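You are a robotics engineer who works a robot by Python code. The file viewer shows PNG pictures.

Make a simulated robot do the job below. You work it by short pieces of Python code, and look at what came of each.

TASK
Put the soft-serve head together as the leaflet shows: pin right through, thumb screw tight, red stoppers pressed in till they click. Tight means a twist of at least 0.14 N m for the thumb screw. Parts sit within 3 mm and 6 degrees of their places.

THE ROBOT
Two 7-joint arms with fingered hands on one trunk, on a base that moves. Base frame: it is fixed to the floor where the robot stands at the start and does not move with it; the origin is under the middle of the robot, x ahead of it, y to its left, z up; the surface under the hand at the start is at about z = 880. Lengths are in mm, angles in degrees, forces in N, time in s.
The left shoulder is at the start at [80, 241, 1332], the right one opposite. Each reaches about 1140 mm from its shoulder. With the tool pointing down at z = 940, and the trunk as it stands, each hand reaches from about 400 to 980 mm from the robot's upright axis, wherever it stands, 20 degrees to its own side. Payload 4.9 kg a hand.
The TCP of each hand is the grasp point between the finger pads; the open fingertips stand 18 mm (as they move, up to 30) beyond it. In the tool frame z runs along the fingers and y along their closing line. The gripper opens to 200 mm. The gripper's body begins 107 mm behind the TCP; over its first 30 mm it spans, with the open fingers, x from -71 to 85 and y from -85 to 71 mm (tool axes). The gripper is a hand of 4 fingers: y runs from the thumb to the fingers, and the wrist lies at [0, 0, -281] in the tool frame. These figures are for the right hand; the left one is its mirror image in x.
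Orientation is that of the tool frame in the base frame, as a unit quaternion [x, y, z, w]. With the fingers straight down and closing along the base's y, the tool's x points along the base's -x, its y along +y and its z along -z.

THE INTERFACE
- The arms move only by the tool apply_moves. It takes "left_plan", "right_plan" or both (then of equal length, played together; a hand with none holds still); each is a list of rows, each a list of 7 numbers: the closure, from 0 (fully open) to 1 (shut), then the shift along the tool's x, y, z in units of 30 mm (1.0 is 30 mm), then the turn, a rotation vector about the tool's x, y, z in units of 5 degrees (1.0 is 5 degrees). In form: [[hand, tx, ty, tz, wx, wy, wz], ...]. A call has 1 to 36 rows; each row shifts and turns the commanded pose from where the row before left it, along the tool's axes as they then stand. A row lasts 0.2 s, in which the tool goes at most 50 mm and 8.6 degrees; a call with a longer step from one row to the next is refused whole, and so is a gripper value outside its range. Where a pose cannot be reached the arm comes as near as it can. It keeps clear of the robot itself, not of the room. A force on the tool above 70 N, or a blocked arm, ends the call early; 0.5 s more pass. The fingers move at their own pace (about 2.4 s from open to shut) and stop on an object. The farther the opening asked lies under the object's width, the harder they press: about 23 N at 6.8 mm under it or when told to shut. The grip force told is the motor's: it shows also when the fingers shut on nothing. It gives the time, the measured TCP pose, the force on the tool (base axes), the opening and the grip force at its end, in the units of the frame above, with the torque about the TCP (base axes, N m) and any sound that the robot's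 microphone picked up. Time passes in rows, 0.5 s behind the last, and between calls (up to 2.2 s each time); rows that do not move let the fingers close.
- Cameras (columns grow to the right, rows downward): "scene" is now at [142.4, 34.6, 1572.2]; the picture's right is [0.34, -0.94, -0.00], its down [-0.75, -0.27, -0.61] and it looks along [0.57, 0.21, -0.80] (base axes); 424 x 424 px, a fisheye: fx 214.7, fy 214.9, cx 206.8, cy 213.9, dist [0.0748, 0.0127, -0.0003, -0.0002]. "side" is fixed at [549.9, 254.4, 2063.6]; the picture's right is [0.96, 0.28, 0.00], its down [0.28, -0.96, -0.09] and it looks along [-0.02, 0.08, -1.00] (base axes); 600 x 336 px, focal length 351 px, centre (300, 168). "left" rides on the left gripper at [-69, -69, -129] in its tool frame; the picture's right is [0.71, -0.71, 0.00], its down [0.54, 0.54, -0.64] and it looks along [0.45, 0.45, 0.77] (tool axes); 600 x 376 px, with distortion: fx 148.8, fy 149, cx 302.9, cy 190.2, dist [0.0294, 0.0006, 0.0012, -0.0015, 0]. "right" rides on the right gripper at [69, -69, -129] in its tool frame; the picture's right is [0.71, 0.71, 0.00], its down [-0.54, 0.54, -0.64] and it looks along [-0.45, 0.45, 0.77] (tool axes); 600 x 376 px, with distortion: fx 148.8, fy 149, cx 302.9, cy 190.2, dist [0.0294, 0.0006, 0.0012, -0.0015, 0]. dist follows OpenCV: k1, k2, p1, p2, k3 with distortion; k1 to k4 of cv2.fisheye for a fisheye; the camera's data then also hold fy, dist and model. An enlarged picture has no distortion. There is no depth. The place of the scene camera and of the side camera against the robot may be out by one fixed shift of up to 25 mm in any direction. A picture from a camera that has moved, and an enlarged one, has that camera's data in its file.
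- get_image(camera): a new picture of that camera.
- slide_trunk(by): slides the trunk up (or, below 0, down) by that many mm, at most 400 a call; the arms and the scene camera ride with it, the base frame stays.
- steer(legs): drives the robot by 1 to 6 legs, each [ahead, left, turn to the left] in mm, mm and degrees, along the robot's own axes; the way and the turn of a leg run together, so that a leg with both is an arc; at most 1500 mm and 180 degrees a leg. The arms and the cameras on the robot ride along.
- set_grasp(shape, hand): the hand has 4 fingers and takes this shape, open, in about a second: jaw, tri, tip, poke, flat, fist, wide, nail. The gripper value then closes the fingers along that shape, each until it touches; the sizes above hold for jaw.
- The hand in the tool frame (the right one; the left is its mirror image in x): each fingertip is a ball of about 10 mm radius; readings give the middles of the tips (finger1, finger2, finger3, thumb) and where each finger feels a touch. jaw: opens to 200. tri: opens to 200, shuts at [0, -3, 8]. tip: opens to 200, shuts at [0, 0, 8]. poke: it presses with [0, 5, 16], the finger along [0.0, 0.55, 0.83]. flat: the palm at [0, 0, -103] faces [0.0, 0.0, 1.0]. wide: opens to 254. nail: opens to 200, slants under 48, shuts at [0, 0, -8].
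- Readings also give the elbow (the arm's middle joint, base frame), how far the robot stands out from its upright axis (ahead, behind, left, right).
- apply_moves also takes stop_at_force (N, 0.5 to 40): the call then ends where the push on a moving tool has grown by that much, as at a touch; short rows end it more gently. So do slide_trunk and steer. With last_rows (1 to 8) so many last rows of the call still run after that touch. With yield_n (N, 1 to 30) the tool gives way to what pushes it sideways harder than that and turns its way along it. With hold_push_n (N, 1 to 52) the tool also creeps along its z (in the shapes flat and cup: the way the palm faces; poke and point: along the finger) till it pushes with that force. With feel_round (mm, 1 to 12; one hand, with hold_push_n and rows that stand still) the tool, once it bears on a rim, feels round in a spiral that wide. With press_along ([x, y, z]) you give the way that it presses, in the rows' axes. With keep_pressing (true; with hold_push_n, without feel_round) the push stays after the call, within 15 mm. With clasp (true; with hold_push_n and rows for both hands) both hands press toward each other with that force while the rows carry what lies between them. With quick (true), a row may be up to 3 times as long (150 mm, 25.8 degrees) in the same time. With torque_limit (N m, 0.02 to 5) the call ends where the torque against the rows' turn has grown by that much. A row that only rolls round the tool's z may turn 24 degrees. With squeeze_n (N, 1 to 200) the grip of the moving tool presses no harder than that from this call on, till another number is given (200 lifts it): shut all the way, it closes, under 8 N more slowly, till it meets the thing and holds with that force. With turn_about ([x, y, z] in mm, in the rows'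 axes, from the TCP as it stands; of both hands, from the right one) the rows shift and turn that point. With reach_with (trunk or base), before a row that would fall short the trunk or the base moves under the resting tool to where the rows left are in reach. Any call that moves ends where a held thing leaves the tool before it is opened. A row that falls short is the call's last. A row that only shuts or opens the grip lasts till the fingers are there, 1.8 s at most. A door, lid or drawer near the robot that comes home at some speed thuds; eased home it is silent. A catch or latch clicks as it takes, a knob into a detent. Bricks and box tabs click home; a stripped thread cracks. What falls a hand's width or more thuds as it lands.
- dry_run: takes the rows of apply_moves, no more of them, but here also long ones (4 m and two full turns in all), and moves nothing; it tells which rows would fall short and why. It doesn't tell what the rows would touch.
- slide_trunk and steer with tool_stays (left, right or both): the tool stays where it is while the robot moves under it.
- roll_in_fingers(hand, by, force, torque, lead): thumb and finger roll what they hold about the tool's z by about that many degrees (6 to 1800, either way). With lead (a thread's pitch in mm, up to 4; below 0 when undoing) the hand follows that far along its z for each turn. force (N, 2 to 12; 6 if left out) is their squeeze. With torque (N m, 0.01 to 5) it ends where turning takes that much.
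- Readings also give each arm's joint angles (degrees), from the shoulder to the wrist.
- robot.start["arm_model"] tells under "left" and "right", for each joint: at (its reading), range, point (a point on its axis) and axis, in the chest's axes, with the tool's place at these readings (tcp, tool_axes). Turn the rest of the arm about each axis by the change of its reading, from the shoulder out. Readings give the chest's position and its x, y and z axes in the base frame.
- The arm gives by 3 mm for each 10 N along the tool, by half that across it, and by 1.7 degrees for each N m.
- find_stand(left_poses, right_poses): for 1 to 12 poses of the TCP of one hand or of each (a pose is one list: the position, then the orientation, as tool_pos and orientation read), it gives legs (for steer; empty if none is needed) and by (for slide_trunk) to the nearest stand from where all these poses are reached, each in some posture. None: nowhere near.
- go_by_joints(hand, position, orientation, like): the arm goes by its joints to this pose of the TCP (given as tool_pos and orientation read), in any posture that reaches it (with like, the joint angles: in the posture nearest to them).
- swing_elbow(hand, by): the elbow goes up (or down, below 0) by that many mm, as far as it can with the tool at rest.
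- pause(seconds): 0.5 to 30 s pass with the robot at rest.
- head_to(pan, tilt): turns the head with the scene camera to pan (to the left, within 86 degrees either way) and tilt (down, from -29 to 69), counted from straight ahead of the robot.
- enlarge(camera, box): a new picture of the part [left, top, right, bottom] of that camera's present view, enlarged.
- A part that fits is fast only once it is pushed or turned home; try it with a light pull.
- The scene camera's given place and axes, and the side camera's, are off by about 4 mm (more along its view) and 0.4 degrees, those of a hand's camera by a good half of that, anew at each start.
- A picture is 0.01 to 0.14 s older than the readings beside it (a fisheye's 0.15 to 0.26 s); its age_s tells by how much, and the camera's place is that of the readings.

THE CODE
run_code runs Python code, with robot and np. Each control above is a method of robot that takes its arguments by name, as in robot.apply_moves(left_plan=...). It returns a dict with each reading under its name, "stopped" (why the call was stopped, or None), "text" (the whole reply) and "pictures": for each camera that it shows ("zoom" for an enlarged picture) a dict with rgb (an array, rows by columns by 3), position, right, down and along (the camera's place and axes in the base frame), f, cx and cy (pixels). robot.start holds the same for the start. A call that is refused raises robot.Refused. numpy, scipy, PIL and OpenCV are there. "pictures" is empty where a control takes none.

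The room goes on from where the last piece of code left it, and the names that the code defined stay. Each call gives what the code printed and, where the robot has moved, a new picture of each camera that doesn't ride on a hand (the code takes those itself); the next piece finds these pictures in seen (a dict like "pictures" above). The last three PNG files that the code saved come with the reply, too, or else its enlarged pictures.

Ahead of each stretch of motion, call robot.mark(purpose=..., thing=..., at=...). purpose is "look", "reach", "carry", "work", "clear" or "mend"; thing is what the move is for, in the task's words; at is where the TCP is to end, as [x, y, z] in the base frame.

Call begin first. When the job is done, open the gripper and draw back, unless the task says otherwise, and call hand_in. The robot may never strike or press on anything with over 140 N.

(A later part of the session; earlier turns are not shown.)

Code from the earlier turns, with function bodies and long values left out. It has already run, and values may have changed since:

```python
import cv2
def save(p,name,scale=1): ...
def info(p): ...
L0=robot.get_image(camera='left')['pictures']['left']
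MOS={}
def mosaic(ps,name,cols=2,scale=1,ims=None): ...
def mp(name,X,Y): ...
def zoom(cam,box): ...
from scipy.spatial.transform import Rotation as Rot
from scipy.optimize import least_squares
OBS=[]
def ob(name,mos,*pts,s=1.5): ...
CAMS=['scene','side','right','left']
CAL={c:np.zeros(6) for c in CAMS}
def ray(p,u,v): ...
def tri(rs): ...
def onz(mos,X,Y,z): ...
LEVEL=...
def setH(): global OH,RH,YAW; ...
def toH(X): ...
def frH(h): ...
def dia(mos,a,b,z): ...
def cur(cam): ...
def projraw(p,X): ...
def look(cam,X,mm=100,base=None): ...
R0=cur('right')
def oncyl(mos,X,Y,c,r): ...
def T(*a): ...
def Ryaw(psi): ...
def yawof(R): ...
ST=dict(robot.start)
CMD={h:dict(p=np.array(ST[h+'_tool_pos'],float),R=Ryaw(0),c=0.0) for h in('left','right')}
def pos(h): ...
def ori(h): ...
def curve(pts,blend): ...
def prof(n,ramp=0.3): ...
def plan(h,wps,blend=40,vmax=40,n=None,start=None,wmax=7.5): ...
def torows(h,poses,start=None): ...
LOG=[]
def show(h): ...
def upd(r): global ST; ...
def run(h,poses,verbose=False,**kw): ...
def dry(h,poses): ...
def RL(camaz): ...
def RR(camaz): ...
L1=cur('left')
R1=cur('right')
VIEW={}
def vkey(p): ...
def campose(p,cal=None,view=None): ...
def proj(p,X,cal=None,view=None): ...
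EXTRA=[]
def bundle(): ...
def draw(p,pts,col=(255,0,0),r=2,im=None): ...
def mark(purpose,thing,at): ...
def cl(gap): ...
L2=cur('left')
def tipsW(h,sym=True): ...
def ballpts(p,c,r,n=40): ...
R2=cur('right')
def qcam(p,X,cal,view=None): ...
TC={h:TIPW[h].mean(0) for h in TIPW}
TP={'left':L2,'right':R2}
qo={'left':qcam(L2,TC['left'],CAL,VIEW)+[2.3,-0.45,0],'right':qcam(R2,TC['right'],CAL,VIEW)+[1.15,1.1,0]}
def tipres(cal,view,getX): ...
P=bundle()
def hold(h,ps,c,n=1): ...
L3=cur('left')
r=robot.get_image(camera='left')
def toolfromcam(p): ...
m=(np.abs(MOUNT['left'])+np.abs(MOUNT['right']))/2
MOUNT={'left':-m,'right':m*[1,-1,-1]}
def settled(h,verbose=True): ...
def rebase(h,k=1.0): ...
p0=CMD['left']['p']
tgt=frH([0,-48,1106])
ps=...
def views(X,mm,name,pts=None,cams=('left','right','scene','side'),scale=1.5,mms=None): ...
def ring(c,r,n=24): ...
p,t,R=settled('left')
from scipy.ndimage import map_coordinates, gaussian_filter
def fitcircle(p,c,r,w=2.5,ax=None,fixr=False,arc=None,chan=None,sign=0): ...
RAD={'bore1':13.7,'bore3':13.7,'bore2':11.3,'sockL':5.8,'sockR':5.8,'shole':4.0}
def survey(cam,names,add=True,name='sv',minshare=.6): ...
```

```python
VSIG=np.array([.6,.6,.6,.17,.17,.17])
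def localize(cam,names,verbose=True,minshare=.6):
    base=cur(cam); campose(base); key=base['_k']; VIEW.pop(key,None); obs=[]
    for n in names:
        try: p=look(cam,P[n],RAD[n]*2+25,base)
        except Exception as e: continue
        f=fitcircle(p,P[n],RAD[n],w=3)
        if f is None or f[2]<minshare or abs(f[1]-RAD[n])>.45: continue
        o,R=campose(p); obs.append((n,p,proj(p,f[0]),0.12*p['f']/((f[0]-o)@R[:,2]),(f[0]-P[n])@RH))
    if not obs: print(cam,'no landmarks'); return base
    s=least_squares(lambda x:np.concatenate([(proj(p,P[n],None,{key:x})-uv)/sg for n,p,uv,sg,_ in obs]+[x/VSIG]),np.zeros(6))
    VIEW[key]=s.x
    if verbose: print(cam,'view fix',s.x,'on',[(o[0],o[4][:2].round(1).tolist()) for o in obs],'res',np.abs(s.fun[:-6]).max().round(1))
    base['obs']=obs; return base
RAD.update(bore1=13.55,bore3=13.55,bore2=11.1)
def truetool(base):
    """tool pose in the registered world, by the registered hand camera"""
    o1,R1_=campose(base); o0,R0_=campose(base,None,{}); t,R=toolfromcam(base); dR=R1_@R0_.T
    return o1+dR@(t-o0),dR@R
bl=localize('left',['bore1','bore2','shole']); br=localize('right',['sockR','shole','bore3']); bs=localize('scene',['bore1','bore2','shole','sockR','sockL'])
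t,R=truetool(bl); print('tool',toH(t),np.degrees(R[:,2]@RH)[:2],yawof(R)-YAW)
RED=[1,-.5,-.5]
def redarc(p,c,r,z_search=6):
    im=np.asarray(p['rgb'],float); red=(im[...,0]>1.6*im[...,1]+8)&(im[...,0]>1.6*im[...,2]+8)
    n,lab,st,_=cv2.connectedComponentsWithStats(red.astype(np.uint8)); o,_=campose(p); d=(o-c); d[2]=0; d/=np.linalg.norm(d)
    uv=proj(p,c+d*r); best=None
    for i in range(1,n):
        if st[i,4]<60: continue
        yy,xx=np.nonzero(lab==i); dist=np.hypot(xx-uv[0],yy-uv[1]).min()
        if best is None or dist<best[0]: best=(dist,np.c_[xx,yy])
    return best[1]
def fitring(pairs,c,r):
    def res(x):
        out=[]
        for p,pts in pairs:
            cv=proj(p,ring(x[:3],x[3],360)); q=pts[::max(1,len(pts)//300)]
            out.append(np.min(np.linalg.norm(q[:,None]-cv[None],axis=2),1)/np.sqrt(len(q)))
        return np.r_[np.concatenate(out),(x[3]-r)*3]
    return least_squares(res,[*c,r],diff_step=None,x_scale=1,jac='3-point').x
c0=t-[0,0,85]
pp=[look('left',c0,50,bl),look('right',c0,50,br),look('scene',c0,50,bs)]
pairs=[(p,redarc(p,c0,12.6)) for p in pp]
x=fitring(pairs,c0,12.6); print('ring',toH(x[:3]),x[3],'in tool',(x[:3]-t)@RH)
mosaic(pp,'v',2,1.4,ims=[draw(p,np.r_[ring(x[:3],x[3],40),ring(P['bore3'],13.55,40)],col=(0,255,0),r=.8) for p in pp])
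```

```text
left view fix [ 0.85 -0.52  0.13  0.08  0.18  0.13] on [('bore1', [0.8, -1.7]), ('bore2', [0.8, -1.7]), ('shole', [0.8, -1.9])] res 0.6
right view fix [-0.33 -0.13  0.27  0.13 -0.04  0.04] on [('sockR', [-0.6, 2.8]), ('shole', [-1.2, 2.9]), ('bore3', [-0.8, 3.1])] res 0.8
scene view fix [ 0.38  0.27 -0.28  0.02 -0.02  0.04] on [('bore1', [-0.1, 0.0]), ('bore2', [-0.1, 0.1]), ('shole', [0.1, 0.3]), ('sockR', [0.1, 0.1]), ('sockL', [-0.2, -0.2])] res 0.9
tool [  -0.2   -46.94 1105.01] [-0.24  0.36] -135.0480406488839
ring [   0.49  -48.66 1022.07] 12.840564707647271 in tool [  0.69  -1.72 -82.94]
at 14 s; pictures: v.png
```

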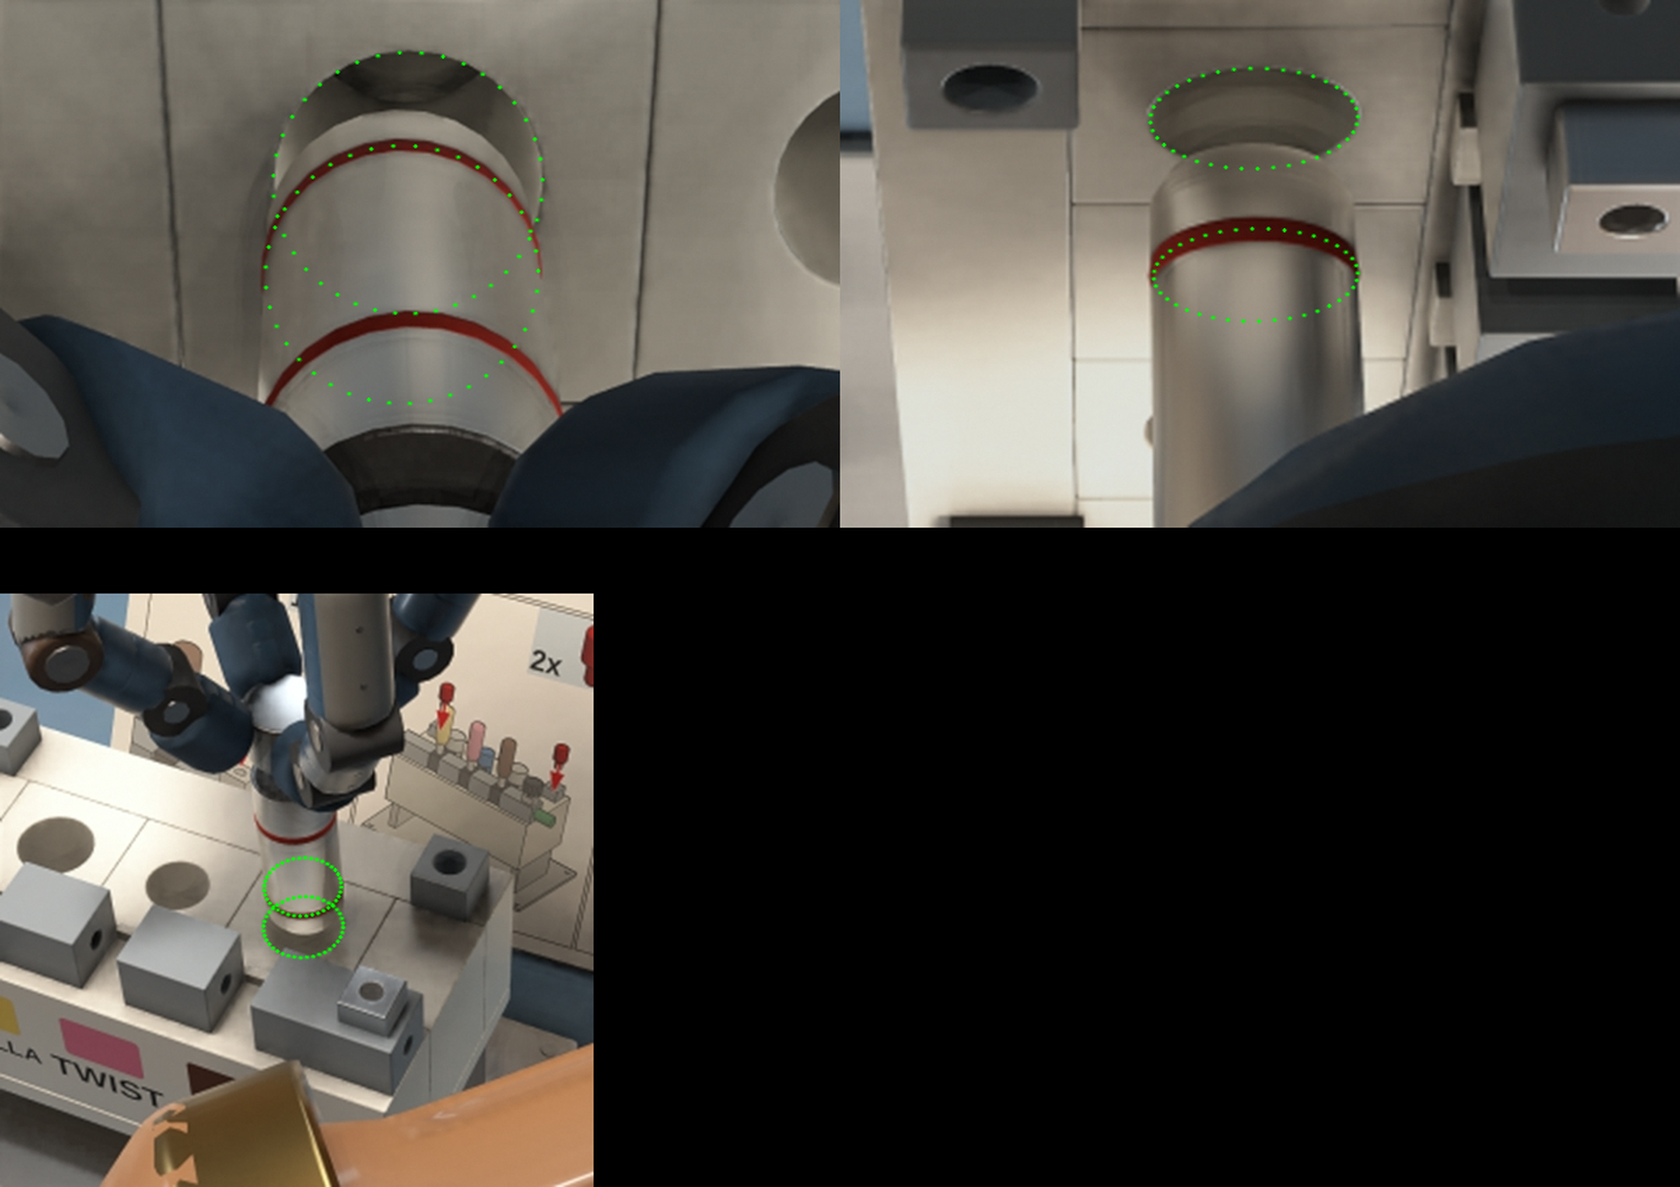

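```python
def rot_between(a,b):
    a=a/np.linalg.norm(a); b=b/np.linalg.norm(b); v=np.cross(a,b); s=np.linalg.norm(v)
    return Rot.from_rotvec(v/max(s,1e-12)*np.arctan2(s,a@b)).as_matrix()
def sync(h,t): CMD[h]['p']=np.array(t,float)
def insert_plan(t,ringc,target,zend,R=None):
    top=t-[0,0,4]; dR=rot_between(ringc-top,np.array([0,0,-1.])); Rn=dR@CMD['left']['R']
    a=np.array([target[0],target[1],t[2]-7]); b=np.array([target[0],target[1],zend])
    st=dict(p=a,R=Rn,c=CMD['left']['c']); mid=plan('left',[(a,Rn,None)],n=2)
    n=int(np.ceil((a[2]-zend)/4.8))
    return mid+[dict(p=a+(b-a)*(k+1)/n,R=Rn,c=st['c']) for k in range(n)]
sync('left',t)
ps=insert_plan(t,x[:3],P['bore3'],1030)
mark('carry','steel piston',frH([0,-48,1035]))
r=run('left',ps,stop_at_force=10); print(r['text'][:400])
bl=localize('left',['bore1','bore2','shole']); t,R=truetool(bl); print('tool',toH(t))
_=views(frH([0,-48,1015]),70,'v',cams=('left','right','scene'))
```

```text
left t 18.4 posH [   1.81  -48.   1037.3 ] meas-cmd [0. 0. 0.] yawH -134.99 zaxisH(deg) [-0.36  1.35] F_H [-0.67 -0.54  2.5 ] T_H [ 0.03 -0.01 -0.03] gap 35.6 grip 22.9
   tips [[-18.9, 0.4, 4.2], [0.2, 17.7, 3.1], [19.6, -0.4, 4.0], [-0.2, -20.2, 4.0]] j [-59.8, 94.5, 94.0, 125.4, -91.2, -82.7, -113.9] stopped stopped in row 17 (left hand): the force on the tool changed by as much as was asked; the commanded pose now lies on the row's line, as far along as the tool got {'left_touch': [[-13.3, 0.4, 3.4], [-0.4, 12.0, 4.2], [12.7, 0.4, 4.7], [0.6, -13.5, 3.6]]}
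clock: 18.4
left_tool_pos: [571.3, 236.5, 1037.3]
left_orientation: [0.935, 0.355, 0.002, -0.012]
left_force: [-0.7, -0.5, 2.5]
left_torque: [0.03, -0.01, -0.03]
left_finger_gap: 35.6
left_grip_force: 22.9
left_shape: jaw
left_fingertips: [[-18.9, 0.4, 4.2], [0.2, 17.7, 3.1], [19.6, -0.4, 4.0], [-0.2, -20.2, 4.0]]
left_touch: [[-13.3, 0.4, 3.4], [-0.4, 12.0, 4.2], [12.7, 0.4, 4.7], [0.6, -13.5, 3.
left view fix [ 1.74 -0.71  0.34  0.11  0.35  0.14] on [('shole', [1.0, -3.1])] res 0.6
tool [  -0.15  -46.62 1036.18]
at 18 s; pictures: scene, side, v.png
```

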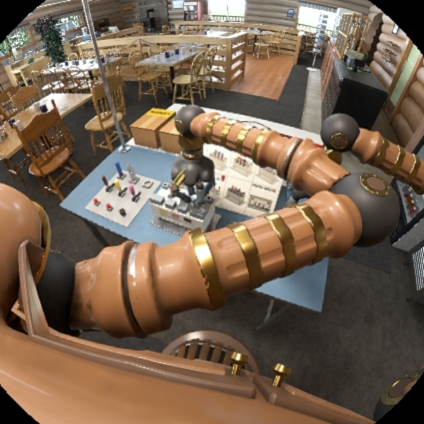

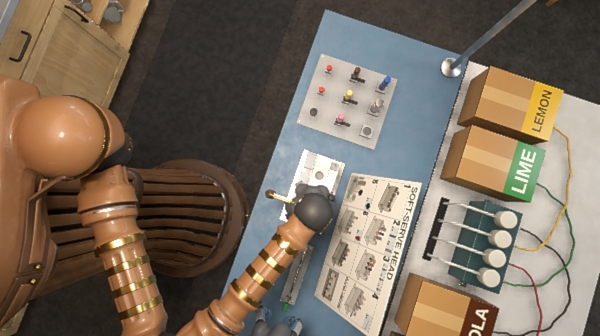

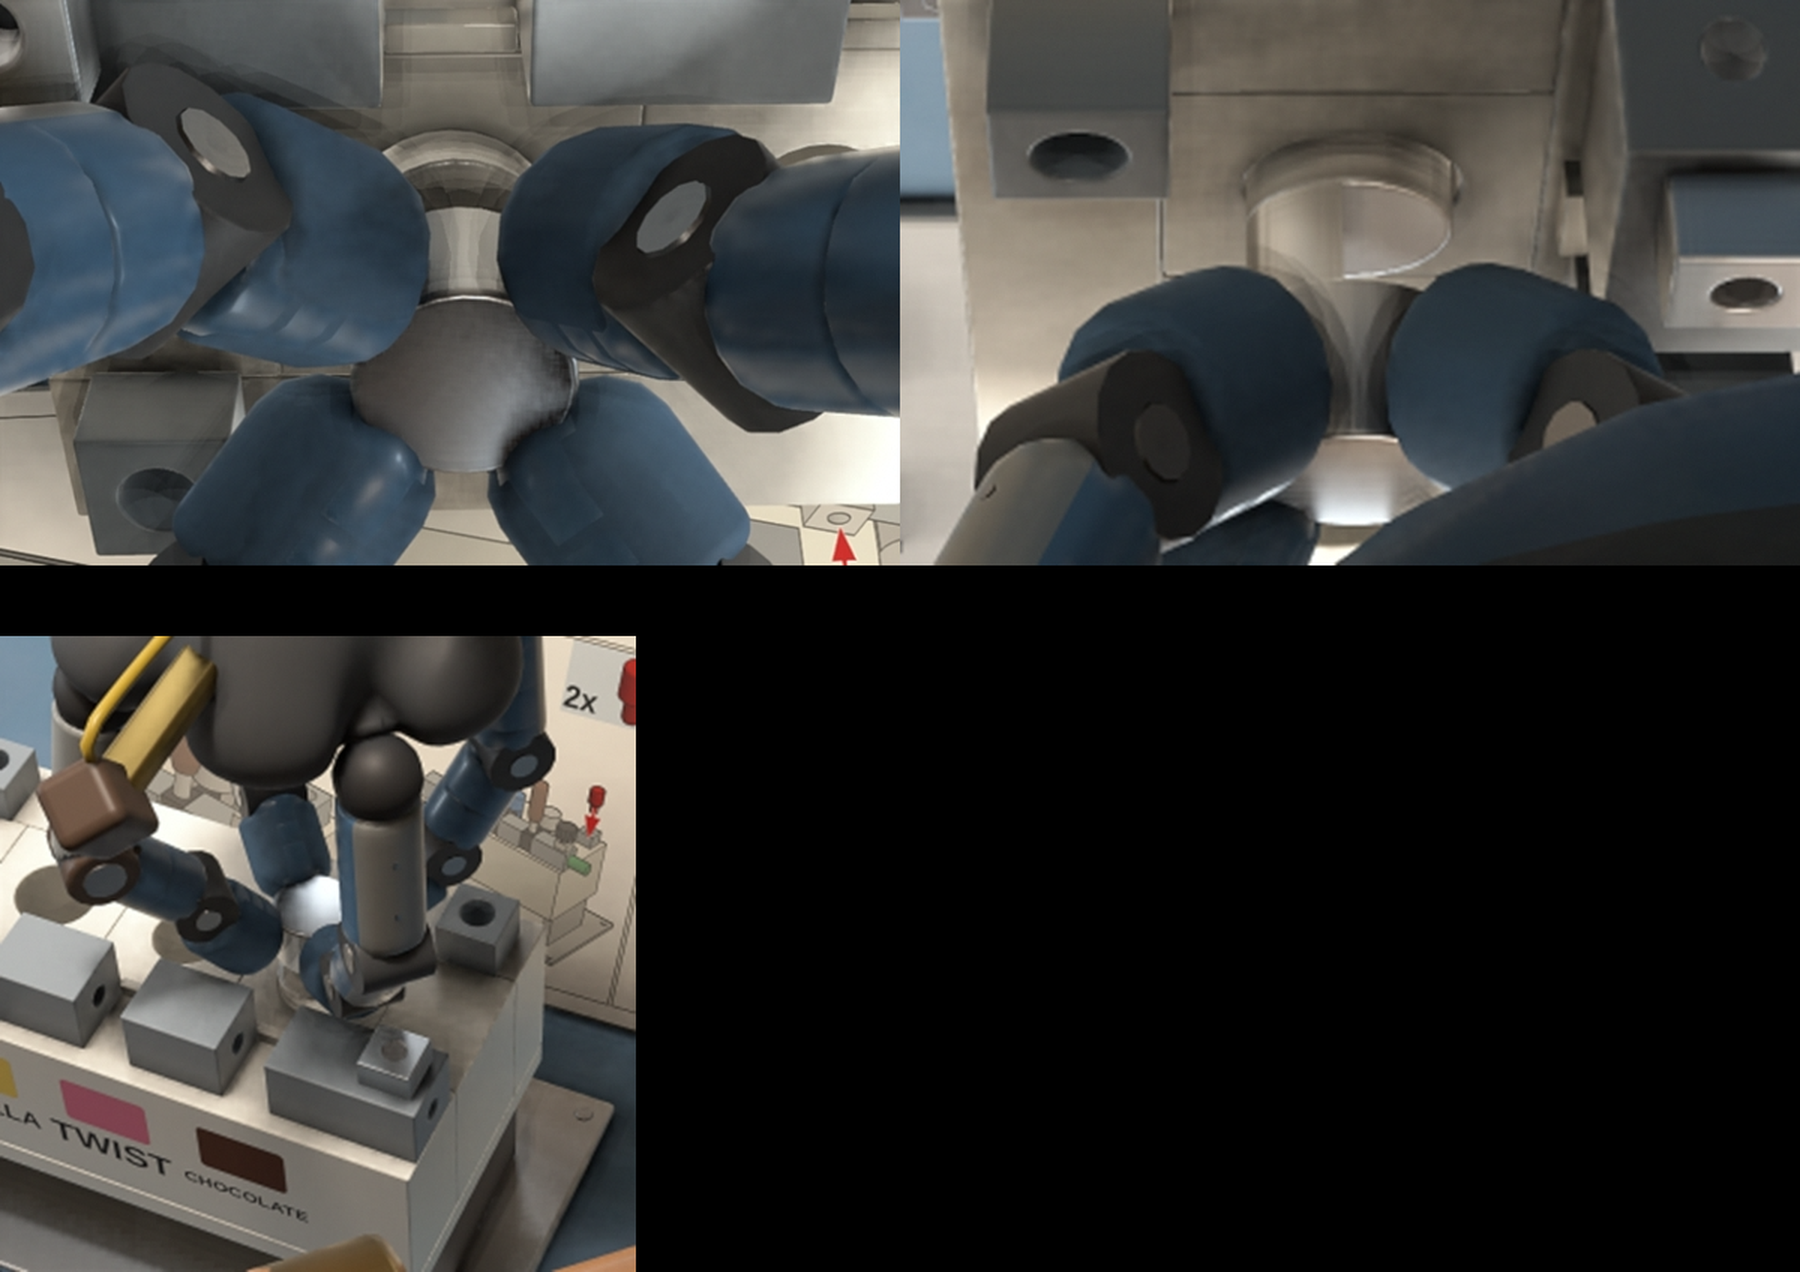

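```python
def release(h,gap,up=4,n=2):
    p0=CMD[h]['p']; c0=CMD[h]['c']
    return [dict(p=p0+[0,0,up*(k+1)/n],R=CMD[h]['R'],c=cl(gap)) for k in range(n)]
sync('left',t)
mark('clear','steel piston',t+[0,0,30])
ps=release('left',36,4,3); ps+=plan('left',[(ps[-1]['p']+[0,0,14],None,cl(42))],n=2,start=ps[-1]); run('left',ps)
hb=toH(P['blue']); g=frH([hb[0],hb[1],984.0]); p0=CMD['left']['p']
mark('reach','blue piston',g)
ps=plan('left',[(p0+[0,0,45],RL(180),cl(44)),(g+[0,0,95],RL(164),cl(44)),(g+[0,0,8],RL(164),cl(42))],blend=[45,70],vmax=42)
print(len(ps)); run('left',ps)
def topfit(n,r,z=None,name='v'):
    base=cur('left'); c=P[n].copy()
    if z: c[2]=z
    p=look('left',c,r*2+30,base); f=fitcircle(p,c,r,w=3); t,R=toolfromcam(base)
    print(n,'seen off',(f[0]-c)@RH,'r %.2f share %.2f'%f[1:3],'part-tool',(f[0]-t)@RH)
    q=look('right',frH([0,0,1015]),110)
    mosaic([p,q],name,2,1.4,ims=[draw(p,f[3],col=(0,255,0),r=.8),q['rgb']]); return f[0],t
c,t=topfit('blue',9.9)
```

```text
left t 19.8 posH [   2.21  -47.97 1053.9 ] meas-cmd [ 2.36 -1.35 -0.28] yawH -134.99 zaxisH(deg) [-0.36  1.35] F_H [-0.41  0.08  0.2 ] T_H [-0.    0.03 -0.01] gap 42.8 grip 0.1
   tips [[-26.7, 0.9, 6.3], [0.6, 25.9, 6.2], [27.0, 0.2, 6.4], [0.6, -26.8, 5.7]] j [-60.0, 95.4, 92.1, 125.4, -93.1, -83.8, -113.6] stopped None {}
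18
left t 23.7 posH [105.29 411.23 991.5 ] meas-cmd [ 0.18  1.64 -0.5 ] yawH -151.02 zaxisH(deg) [-0.1   0.33] F_H [-1.07 -0.47  0.  ] T_H [-0.06 -0.    0.01] gap 42.1 grip 0.0
   tips [[-30.1, 0.1, 7.8], [0.1, 31.7, 7.5], [30.1, -0.7, 7.9], [-0.5, -30.8, 7.7]] j [3.0, 90.9, 98.2, 70.9, -92.7, -82.0, -138.1] stopped None {}
blue seen off [ 2.11 -2.02  0.  ] r 10.24 share 0.73 part-tool [  1.27  -3.02 -11.82]
at 24 s; pictures: scene, side, v.png
```

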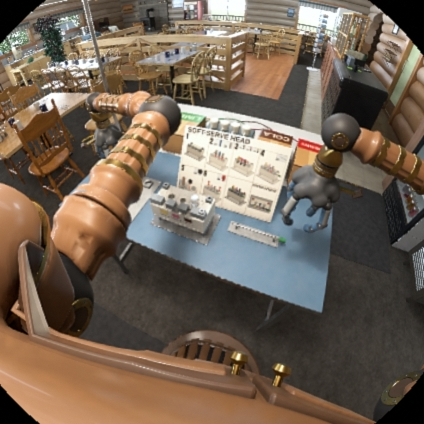

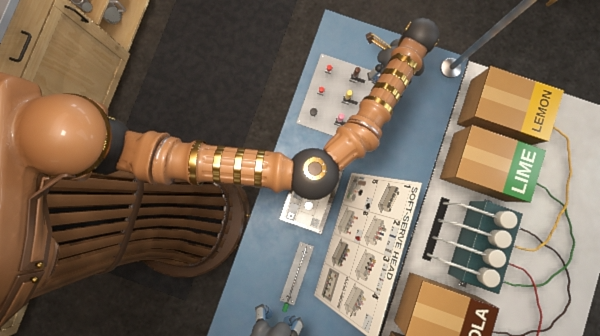

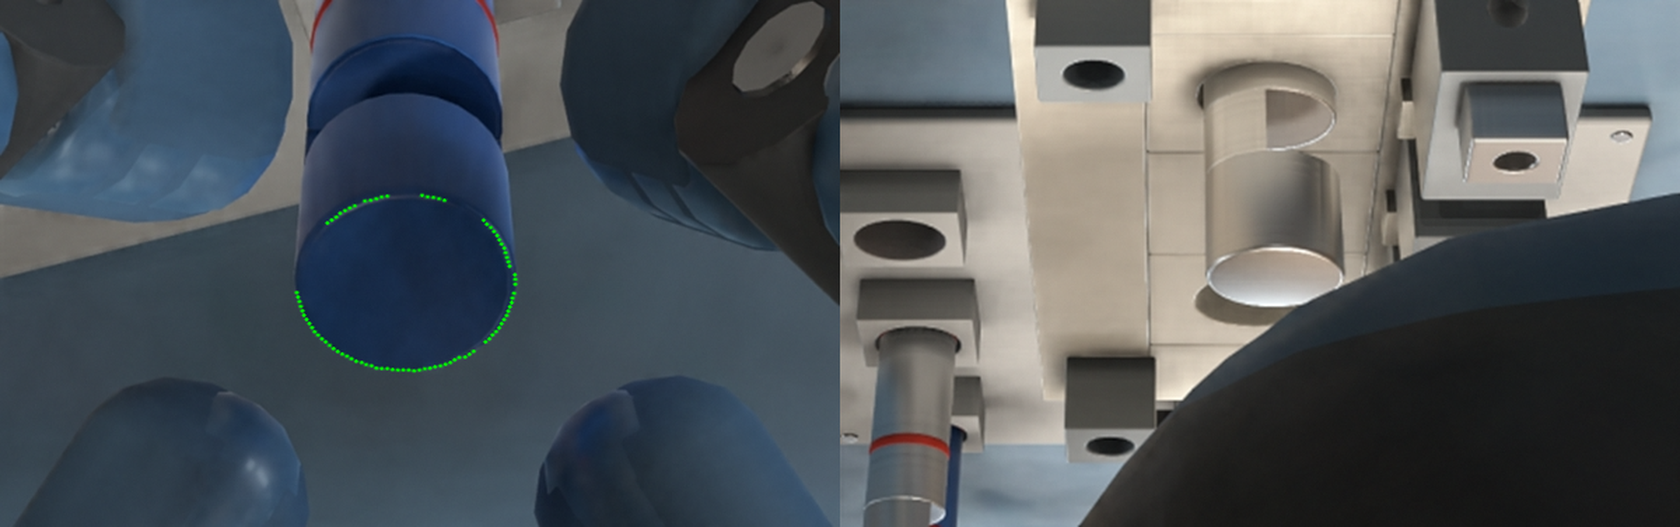

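```python
def addobs(n,p,c,sig=0.2):
    u,v=proj(p,c); o,R=campose(p); OBS.append((n,p,u,v,sig*p['f']/((c-o)@R[:,2])))
pblue=MOS['v']['ps'][0]; addobs('blue',pblue,c,0.25)
for n,p,uv,sg,_ in bl['obs']: OBS.append((n,p,uv[0],uv[1],sg*1.5))
import inspect
def bundle():
    names=sorted({o[0] for o in OBS}); idx={n:i for i,n in enumerate(names)}
    X0=np.array([P[n] if n in P else tri([ray(*o[1:4]) for o in OBS if o[0]==n]) for n in names])
    groups={}
    for o in OBS: groups.setdefault(id(o[1]),[]).append(o)
    G=[(g[0][1],[idx[o[0]] for o in g],np.array([[o[2],o[3]] for o in g]),np.array([[o[4]] for o in g])) for g in groups.values()]
    keys=sorted({vkey(o[1]) for o in OBS if o[1]['cam'] in('left','right')}); nk=len(keys)
    def unpack(x):
        cal={c:x[6*i:6*i+6] for i,c in enumerate(CAMS)}; cal['shift']=x[24:27]
        return cal,{k:x[27+6*i:33+6*i] for i,k in enumerate(keys)},x[27+6*nk:].reshape(-1,3)
    def res(x):
        cal,view,X=unpack(x); r=[((proj(p,X[i],cal,view)-uv)/s).ravel() for p,i,uv,s in G]
        for c in CAMS:
            s=np.array([3,3,5,.3,.3,.3]) if c in('scene','side') else np.array([2,2,3,.25,.25,.25])
            r.append(cal[c]/s)
        r.append(cal['shift']/12)
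        for k in keys: r.append(view[k]/np.array([.5,.5,.5,.12,.12,.12]))
        for L in LEVEL:
            z=X[[idx[n] for n in L],2]; r.append((z-z.mean())/0.15)
        for e in EXTRA: r.append(e(cal,view,lambda n:X[idx[n]]))
        return np.concatenate(r)
    x0=np.concatenate([CAL[c] for c in CAMS]+[CAL['shift']]+[VIEW.get(k,np.zeros(6)) for k in keys]+[X0.ravel()])
    s=least_squares(res,x0,loss='soft_l1',f_scale=2)
    cal,view,X=unpack(s.x); CAL.update(cal); VIEW.clear(); VIEW.update(view)
    print('rms',np.sqrt(np.mean(s.fun**2)),{k:np.round(v,2).tolist() for k,v in cal.items()})
    for k in keys: print(k[0],np.array(k[1:4]),view[k])
    return {n:X[idx[n]] for n in names}
P=bundle(); setH(); print(YAW,OH, tipres(CAL,VIEW,None))
for n in ('bore1','bore2','bore3','shole','sockL','ph4','blue','steelA','brown','red1','hbFR','trFR'): print(n,toH(P[n]))
base=cur('left'); t,R=truetool(base); print('tool',toH(t),(P['blue']-t)@RH)
```

```text
rms 0.4522099957272404 {'scene': [-0.47, -0.4, -2.18, 0.37, 0.02, 0.0], 'side': [-0.7, 0.49, 1.78, -0.24, 0.19, -0.0], 'right': [-1.07, -0.65, -1.74, -0.11, -0.09, -0.16], 'left': [-2.23, 0.42, -0.0, 0.16, -0.11, -0.05], 'shift': [-16.33, -3.62, 2.93]}
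left [ 472.7  241.9 1235.4] [-0.    0.1  -0.15 -0.02  0.02 -0.  ]
left [ 473.   238.1 1167.1] [ 0.78 -0.09  0.18  0.01  0.1   0.03]
left [ 495.7  572.7 1238.8] [-0.28  0.26 -0.04  0.   -0.05 -0.03]
left [ 604.8  482.7 1135.7] [-0.17 -0.02  0.04  0.   -0.03 -0.  ]
left [ 610.6  720.2 1123.1] [-0.08 -0.49 -0.04  0.08 -0.01 -0.  ]
right [ 428.4  -48.8 1405.8] [-0.6   0.23  0.02 -0.04 -0.02  0.01]
right [ 561.6 -200.9 1218.9] [ 0.57 -0.13 -0.06 -0.    0.01 -0.05]
[-3.4  -3.42 -3.42 -3.36 -3.41 -3.36]
-3.400915735934749 [571.46 282.89   0.  ] [-0.18 -0.04  0.22  0.34]
bore1 [  -0.06   47.93 1003.07]
bore2 [   0.04    0.04 1002.99]
bore3 [   0.02  -47.97 1002.99]
shole [ -41.06  -92.9  1037.1 ]
sockL [  33.17   88.26 1018.89]
ph4 [ -40.94 -104.77 1015.12]
blue [105.28 409.88 983.5 ]
steelA [105.24 330.28 983.23]
brown [  5.19 410.48 978.89]
red1 [-84.77 410.39 920.21]
hbFR [ -65.8  -116.18  888.1 ]
trFR [-120.68  209.16  888.86]
tool [106.4  412.26 993.1 ] [-1.12 -2.38 -9.6 ]
at 24 s; pictures: none, as the robot has not moved
```

```python
pL2=MOS['L2']['ps'][0]; pL3=MOS['L3']['ps'][0]; pSe=_[0]
def edgefit(p,pts,z,sc):
    X=np.array([(lambda o,d:o+d*(z-o[2])/d[2])(*ray(p,(u+.5)/sc-.5,(v+.5)/sc-.5)) for u,v in pts])
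    s=least_squares(lambda x:np.linalg.norm(X[:,:2]-x[:2],axis=1)-x[2],[*X[:,:2].mean(0),12]); return np.r_[s.x[:2],z],s.x[2],np.abs(s.fun).max()
c2,r2,e=edgefit(pL2,[(447,462),(742,462),(595,339),(595,583),(485,380),(706,380),(490,545),(700,545)],P['steelB'][2],2); print('free',toH(c2),r2,e)
f=fitcircle(pL2,P['steelB'],12.4,w=1.5); print(toH(f[0]),f[1:3])
for nm,p,pts,sc in(('L3',pL3,[(481,515),(755,515),(615,409),(615,621),(565,613),(662,613),(490,550),(745,548)],2),('seat',pSe,[(351,385),(579,385),(465,295),(465,472),(425,466),(503,466)],1.5)):
    b=dict(p); t_,R_=truetool(p)
    for dz in(-4,-2,0,2,4):
        c_,r_,e=edgefit(p,pts,t_[2]+dz,sc); print(nm,dz,(c_-t_)@R_,'r %.2f'%r_,round(e,2))
```

```text
free [105.28 250.28 983.56] 12.587353310345454 0.2381932391631878
[105.56 250.35 983.56] (np.float64(12.207051331594363), np.float64(0.6583333333333333))
L3 -4 [1.74 2.14 3.99] r 13.18 0.34
L3 -2 [0.66 1.1  2.  ] r 12.99 0.34
L3 0 [-0.42  0.07 -0.  ] r 12.79 0.33
L3 2 [-1.49 -0.97 -2.  ] r 12.59 0.33
L3 4 [-2.57 -2.   -4.  ] r 12.40 0.32
Traceback (most recent call last):
  File "code28", line 9, in <module>
    b=dict(p); t_,R_=truetool(p)
TypeError: 'numpy.float64' object is not iterable
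at 24 s; pictures: none, as the robot has not moved
```

```python
t_,R_=truetool(pL3); c_,r_,e=edgefit(pL3,[(481,515),(755,515),(615,409),(615,621),(565,613),(662,613),(490,550),(745,548)],t_[2]+2,2)
qL3=qcam(pL3,c_,CAL,VIEW); tL3,RL3=toolfromcam(pL3)
def axisres(cal,view,getX):
    o,R=campose(pL3,cal,{}); X=(o+R@qL3-tL3)@RL3
    return np.array([(X[0]+X[1])/1.414/0.5,(X[0]-X[1])/1.414/0.3])
def tipres(cal,view,getX):
    e={}
    for h in qo:
        q=qcam(TP[h],TC[h],cal); e[h]=(q[:2]/q[2]-qo[h][:2]/qo[h][2])*qo[h][2]
    return np.array([e['left'][0]/.2,e['right'][0]/.2,(e['left'][1]-e['right'][1])/.3,(e['left'][1]+e['right'][1])/2/2.0])
EXTRA[:]=[tipres,axisres]
P=bundle(); setH(); print(YAW,OH, tipres(CAL,VIEW,None),axisres(CAL,VIEW,None))
for n in ('bore1','bore2','bore3','shole','sockL','ph4','blue','steelA','brown','red1','hbFR','trFR'): print(n,toH(P[n]))
base=cur('left'); t,R=truetool(base); print('tool',toH(t),(P['blue']-t)@RH)
```

```text
rms 0.4637613657961852 {'scene': [-0.62, -0.48, -2.17, 0.36, 0.04, 0.03], 'side': [-0.71, 0.63, 2.08, -0.24, 0.18, 0.04], 'right': [-1.05, -0.52, -0.42, -0.1, -0.1, -0.14], 'left': [-2.06, 0.64, 1.63, 0.19, -0.13, -0.01], 'shift': [-15.41, -2.9, 1.77]}
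left [ 472.7  241.9 1235.4] [ 0.14  0.01 -0.31  0.01  0.06  0.02]
left [ 473.   238.1 1167.1] [ 0.95 -0.25  0.15  0.03  0.11  0.04]
left [ 495.7  572.7 1238.8] [-0.39  0.3  -0.13  0.   -0.08 -0.05]
left [ 604.8  482.7 1135.7] [-0.33 -0.05  0.03  0.01 -0.06 -0.01]
left [ 610.6  720.2 1123.1] [-0.01 -0.49 -0.04  0.08 -0.    0.  ]
right [ 428.4  -48.8 1405.8] [-0.58  0.22  0.11 -0.04 -0.03  0.02]
right [ 561.6 -200.9 1218.9] [ 0.33 -0.17 -0.12  0.   -0.01 -0.05]
[-3.44 -3.46 -3.47 -3.4  -3.45 -3.4 ]
-3.4413604784732783 [572.2  283.28   0.  ] [-0.75  0.1   0.1   0.05] [-1.19 -0.82]
bore1 [  -0.06   47.89 1002.26]
bore2 [   0.04    0.03 1002.18]
bore3 [   0.02  -47.93 1002.18]
shole [ -41.    -92.83 1036.29]
sockL [  33.16   88.23 1018.06]
ph4 [ -40.91 -104.7  1014.32]
blue [105.14 409.53 982.78]
steelA [105.14 330.1  982.35]
brown [  5.16 410.23 978.04]
red1 [-84.75 410.12 919.41]
hbFR [ -65.77 -116.12  887.4 ]
trFR [-120.63  209.02  888.09]
tool [105.42 412.   993.1 ] [ -0.28  -2.47 -10.32]
at 24 s; pictures: none, as the robot has not moved
```

```python
sync('left',t); g=np.array([P['blue'][0],P['blue'][1],983.3])
mark('reach','blue piston',g)
ps=plan('left',[(g,None,cl(34))],n=3); ps=hold('left',ps,cl(11),2); run('left',ps)
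p,t,R=settled('left'); rebase('left',0.5)
p0=CMD['left']['p']; tgt=frH([0,0,1105])
mark('carry','blue piston',tgt)
ps=plan('left',[(p0+[0,0,30],None,None),(p0+[0,0,160],RL(168),None),(frH([0,0,1145]),RL(180),None),(tgt,RL(180),None)],blend=[10,70,30],vmax=36)
print(len(ps)); run('left',ps)
def hovercheck(lm,bore,rr):
    bl=localize('left',lm); br=localize('right',['sockR','shole']); bs=localize('scene',['shole','sockR','sockL'])
    t,R=truetool(bl); print('tool',toH(t),np.degrees(R[:,2]@RH)[:2],yawof(R)-YAW)
    c0=t-[0,0,83]; pp=[look('left',c0,60,bl),look('right',c0,60,br),look('scene',c0,60,bs)]; pairs=[]
    for p in pp:
        try: pairs.append((p,redarc(p,c0,rr)))
        except Exception as e: print(p['cam'],'no ring')
    x=fitring(pairs,c0,rr); print('ring',toH(x[:3]),x[3],'in tool',(x[:3]-t)@RH)
    mosaic(pp,'v',2,1.4,ims=[draw(p,np.r_[ring(x[:3],x[3],40),ring(P[bore],RAD[bore],40)],col=(0,255,0),r=.8) for p in pp]); return t,x
t,x=hovercheck(['bore1','shole'],'bore2',10.4)
```

```text
left t 25.3 posH [105.81 409.51 980.8 ] meas-cmd [ 0.67 -0.02 -2.5 ] yawH -151.02 zaxisH(deg) [-0.13  0.44] F_H [0.4  0.02 1.1 ] T_H [ 0.01  0.02 -0.05] gap 32.7 grip 23.0
   tips [[-17.3, 0.1, 4.0], [-0.1, 14.6, 2.4], [16.9, 0.7, 3.6], [-0.8, -18.8, 3.9]] j [2.7, 90.1, 98.4, 71.1, -91.9, -81.4, -138.1] stopped None {'left_mean force': [0.17, -0.3, -0.03], 'left_touch': [[-10.3, -0.8, 3.8], [0.6, 7.8, 1.5], [9.9, -0.6, 3.6], [0.4, -11.8, 3.9]], 'right_mean force': [0.29, 0.42, 0.3]}
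settled left [106.44 410.33 981.3 ] vs cmd [ 1.3  0.8 -2. ] yaw -150.98 tilt [0.   0.28]
22
left t 30.1 posH [   1.87   -2.87 1104.  ] meas-cmd [ 1.87 -2.87 -1.  ] yawH -135.34 zaxisH(deg) [-0.09  0.21] F_H [ 0.22 -0.39 -1.3 ] T_H [0.02 0.   0.  ] gap 32.7 grip 23.1
   tips [[-17.3, 0.1, 4.0], [-0.1, 14.6, 2.4], [16.9, 0.7, 3.6], [-0.8, -18.8, 3.9]] j [-54.2, 97.5, 86.3, 124.5, -97.5, -88.3, -119.1] stopped None {'left_touch': [[-9.2, -0.9, 4.6], [0.8, 8.0, 3.5], [10.6, -0.2, 4.1], [0.2, -12.8, 4.2]]}
left view fix [ 0.1   0.46 -0.06 -0.13  0.05 -0.  ] on [('bore1', [-1.1, -0.4]), ('shole', [-0.9, -0.1])] res 0.1
right view fix [-0.01 -0.19 -0.26  0.07  0.05  0.14] on [('sockR', [-0.1, 1.6]), ('shole', [-0.1, 0.9])] res 0.6
scene view fix [-0.05 -0.01  0.09  0.01 -0.01  0.06] on [('sockR', [-0.0, -0.1]), ('sockL', [-0.3, -0.2])] res 0.2
tool [   1.21   -3.08 1104.16] [-0.    0.22] -135.22601625303255
ring [   1.49   -3.22 1024.19] 10.529776999264808 in tool [  0.27  -0.14 -79.97]
at 30 s; pictures: scene, side, v.png
```

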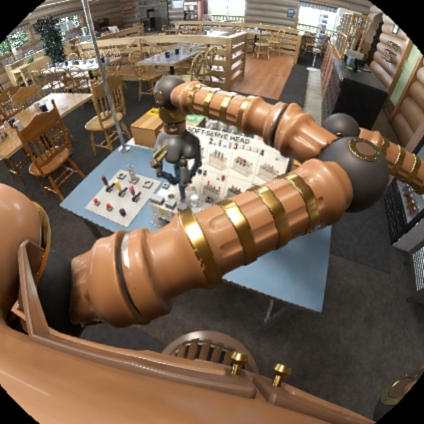

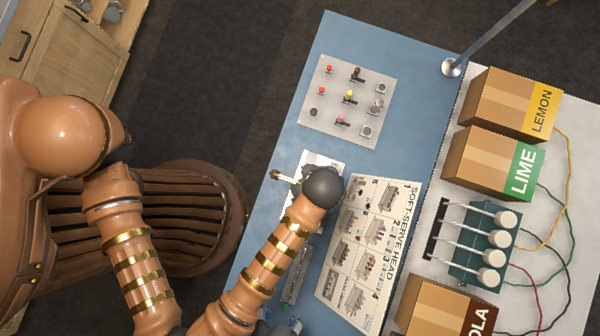

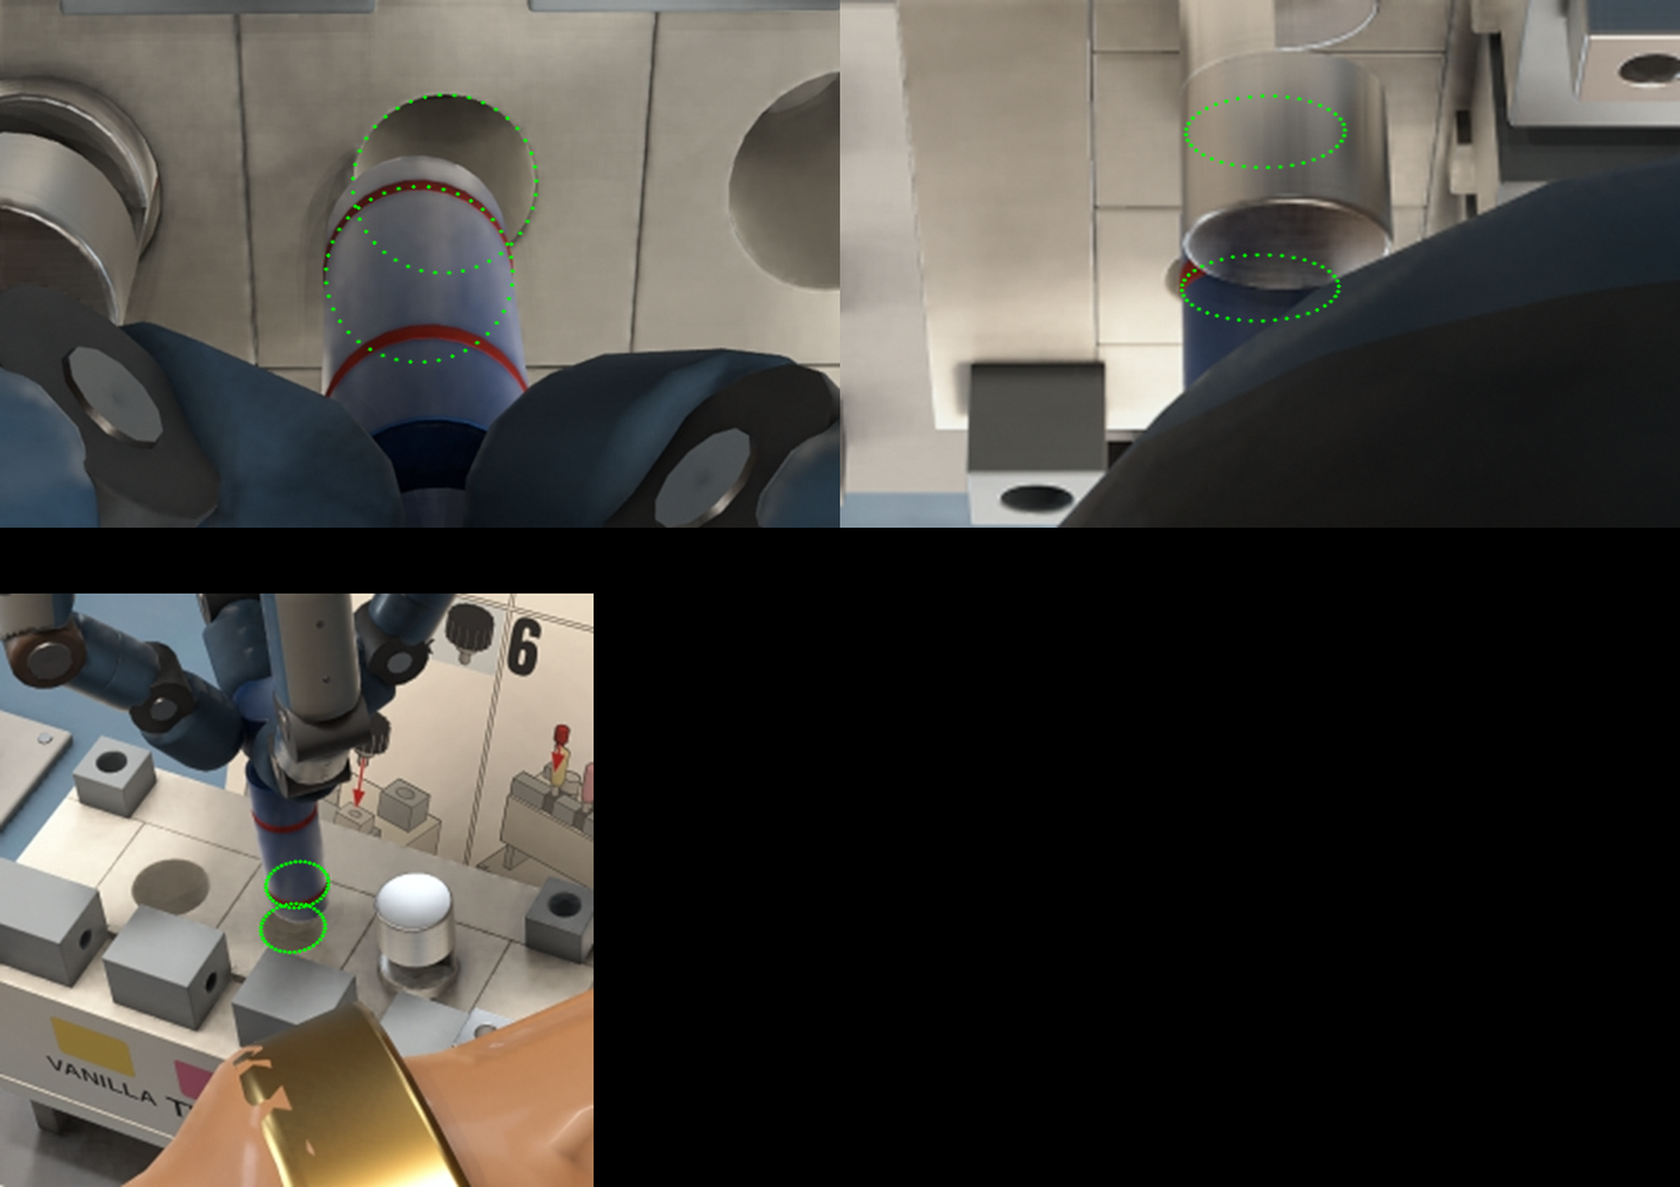

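```python
def gripc(h):
    T_=np.array(ST[h+'_fingertips'],float); return np.array([(T_[0,0]+T_[2,0])/2,(T_[1,1]+T_[3,1])/2,T_[:,2].mean()])
def insert_plan(t,ringc,target,zend,pre=5):
    gc=gripc('left'); top=t+CMD['left']['R']@gc; dR=rot_between(ringc-top,np.array([0,0,-1.])); Rn=dR@CMD['left']['R']; off=Rn@gc
    a=np.array([target[0]-off[0],target[1]-off[1],t[2]-pre]); b=np.array([a[0],a[1],zend])
    c=CMD['left']['c']; mid=plan('left',[(a,Rn,None)],n=3); n=int(np.ceil((a[2]-zend)/4.8))
    return mid+[dict(p=a+(b-a)*(k+1)/n,R=Rn,c=c) for k in range(n)]
sync('left',t)
ps=insert_plan(t,x[:3],P['bore2'],1028)
mark('carry','blue piston',frH([0,0,1035]))
r=run('left',ps,stop_at_force=10)
bl=localize('left',['bore1','shole']); t,R=truetool(bl); print('tool',toH(t))
vs=views(frH([0,0,1015]),70,'v',cams=('left','right','scene'))
```

```text
left t 34.4 posH [   0.42   -0.36 1033.4 ] meas-cmd [0. 0. 0.] yawH -135.08 zaxisH(deg) [-1.44  1.24] F_H [ 0.57 -1.17  3.2 ] T_H [ 0.01 -0.02  0.01] gap 33.3 grip 22.8
   tips [[-16.2, -0.8, 3.5], [-0.1, 14.6, 2.4], [16.8, -1.0, 2.8], [-0.8, -18.8, 3.9]] j [-53.9, 92.1, 93.2, 124.0, -90.7, -85.1, -118.7] stopped stopped in row 18 (left hand): the force on the tool changed by as much as was asked; the commanded pose now lies on the row's line, as far along as the tool got {'left_touch': [[-10.0, -1.5, 3.8], [-0.1, 8.4, 2.4], [10.9, -0.8, 3.0], [0.2, -12.8, 4.2]]}
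left view fix [ 0.38 -0.48  0.12  0.08  0.08  0.08] on [('shole', [0.8, -1.1])] res 0.2
tool [   0.     -0.64 1034.1 ]
at 34 s; pictures: scene, side, v.png
```

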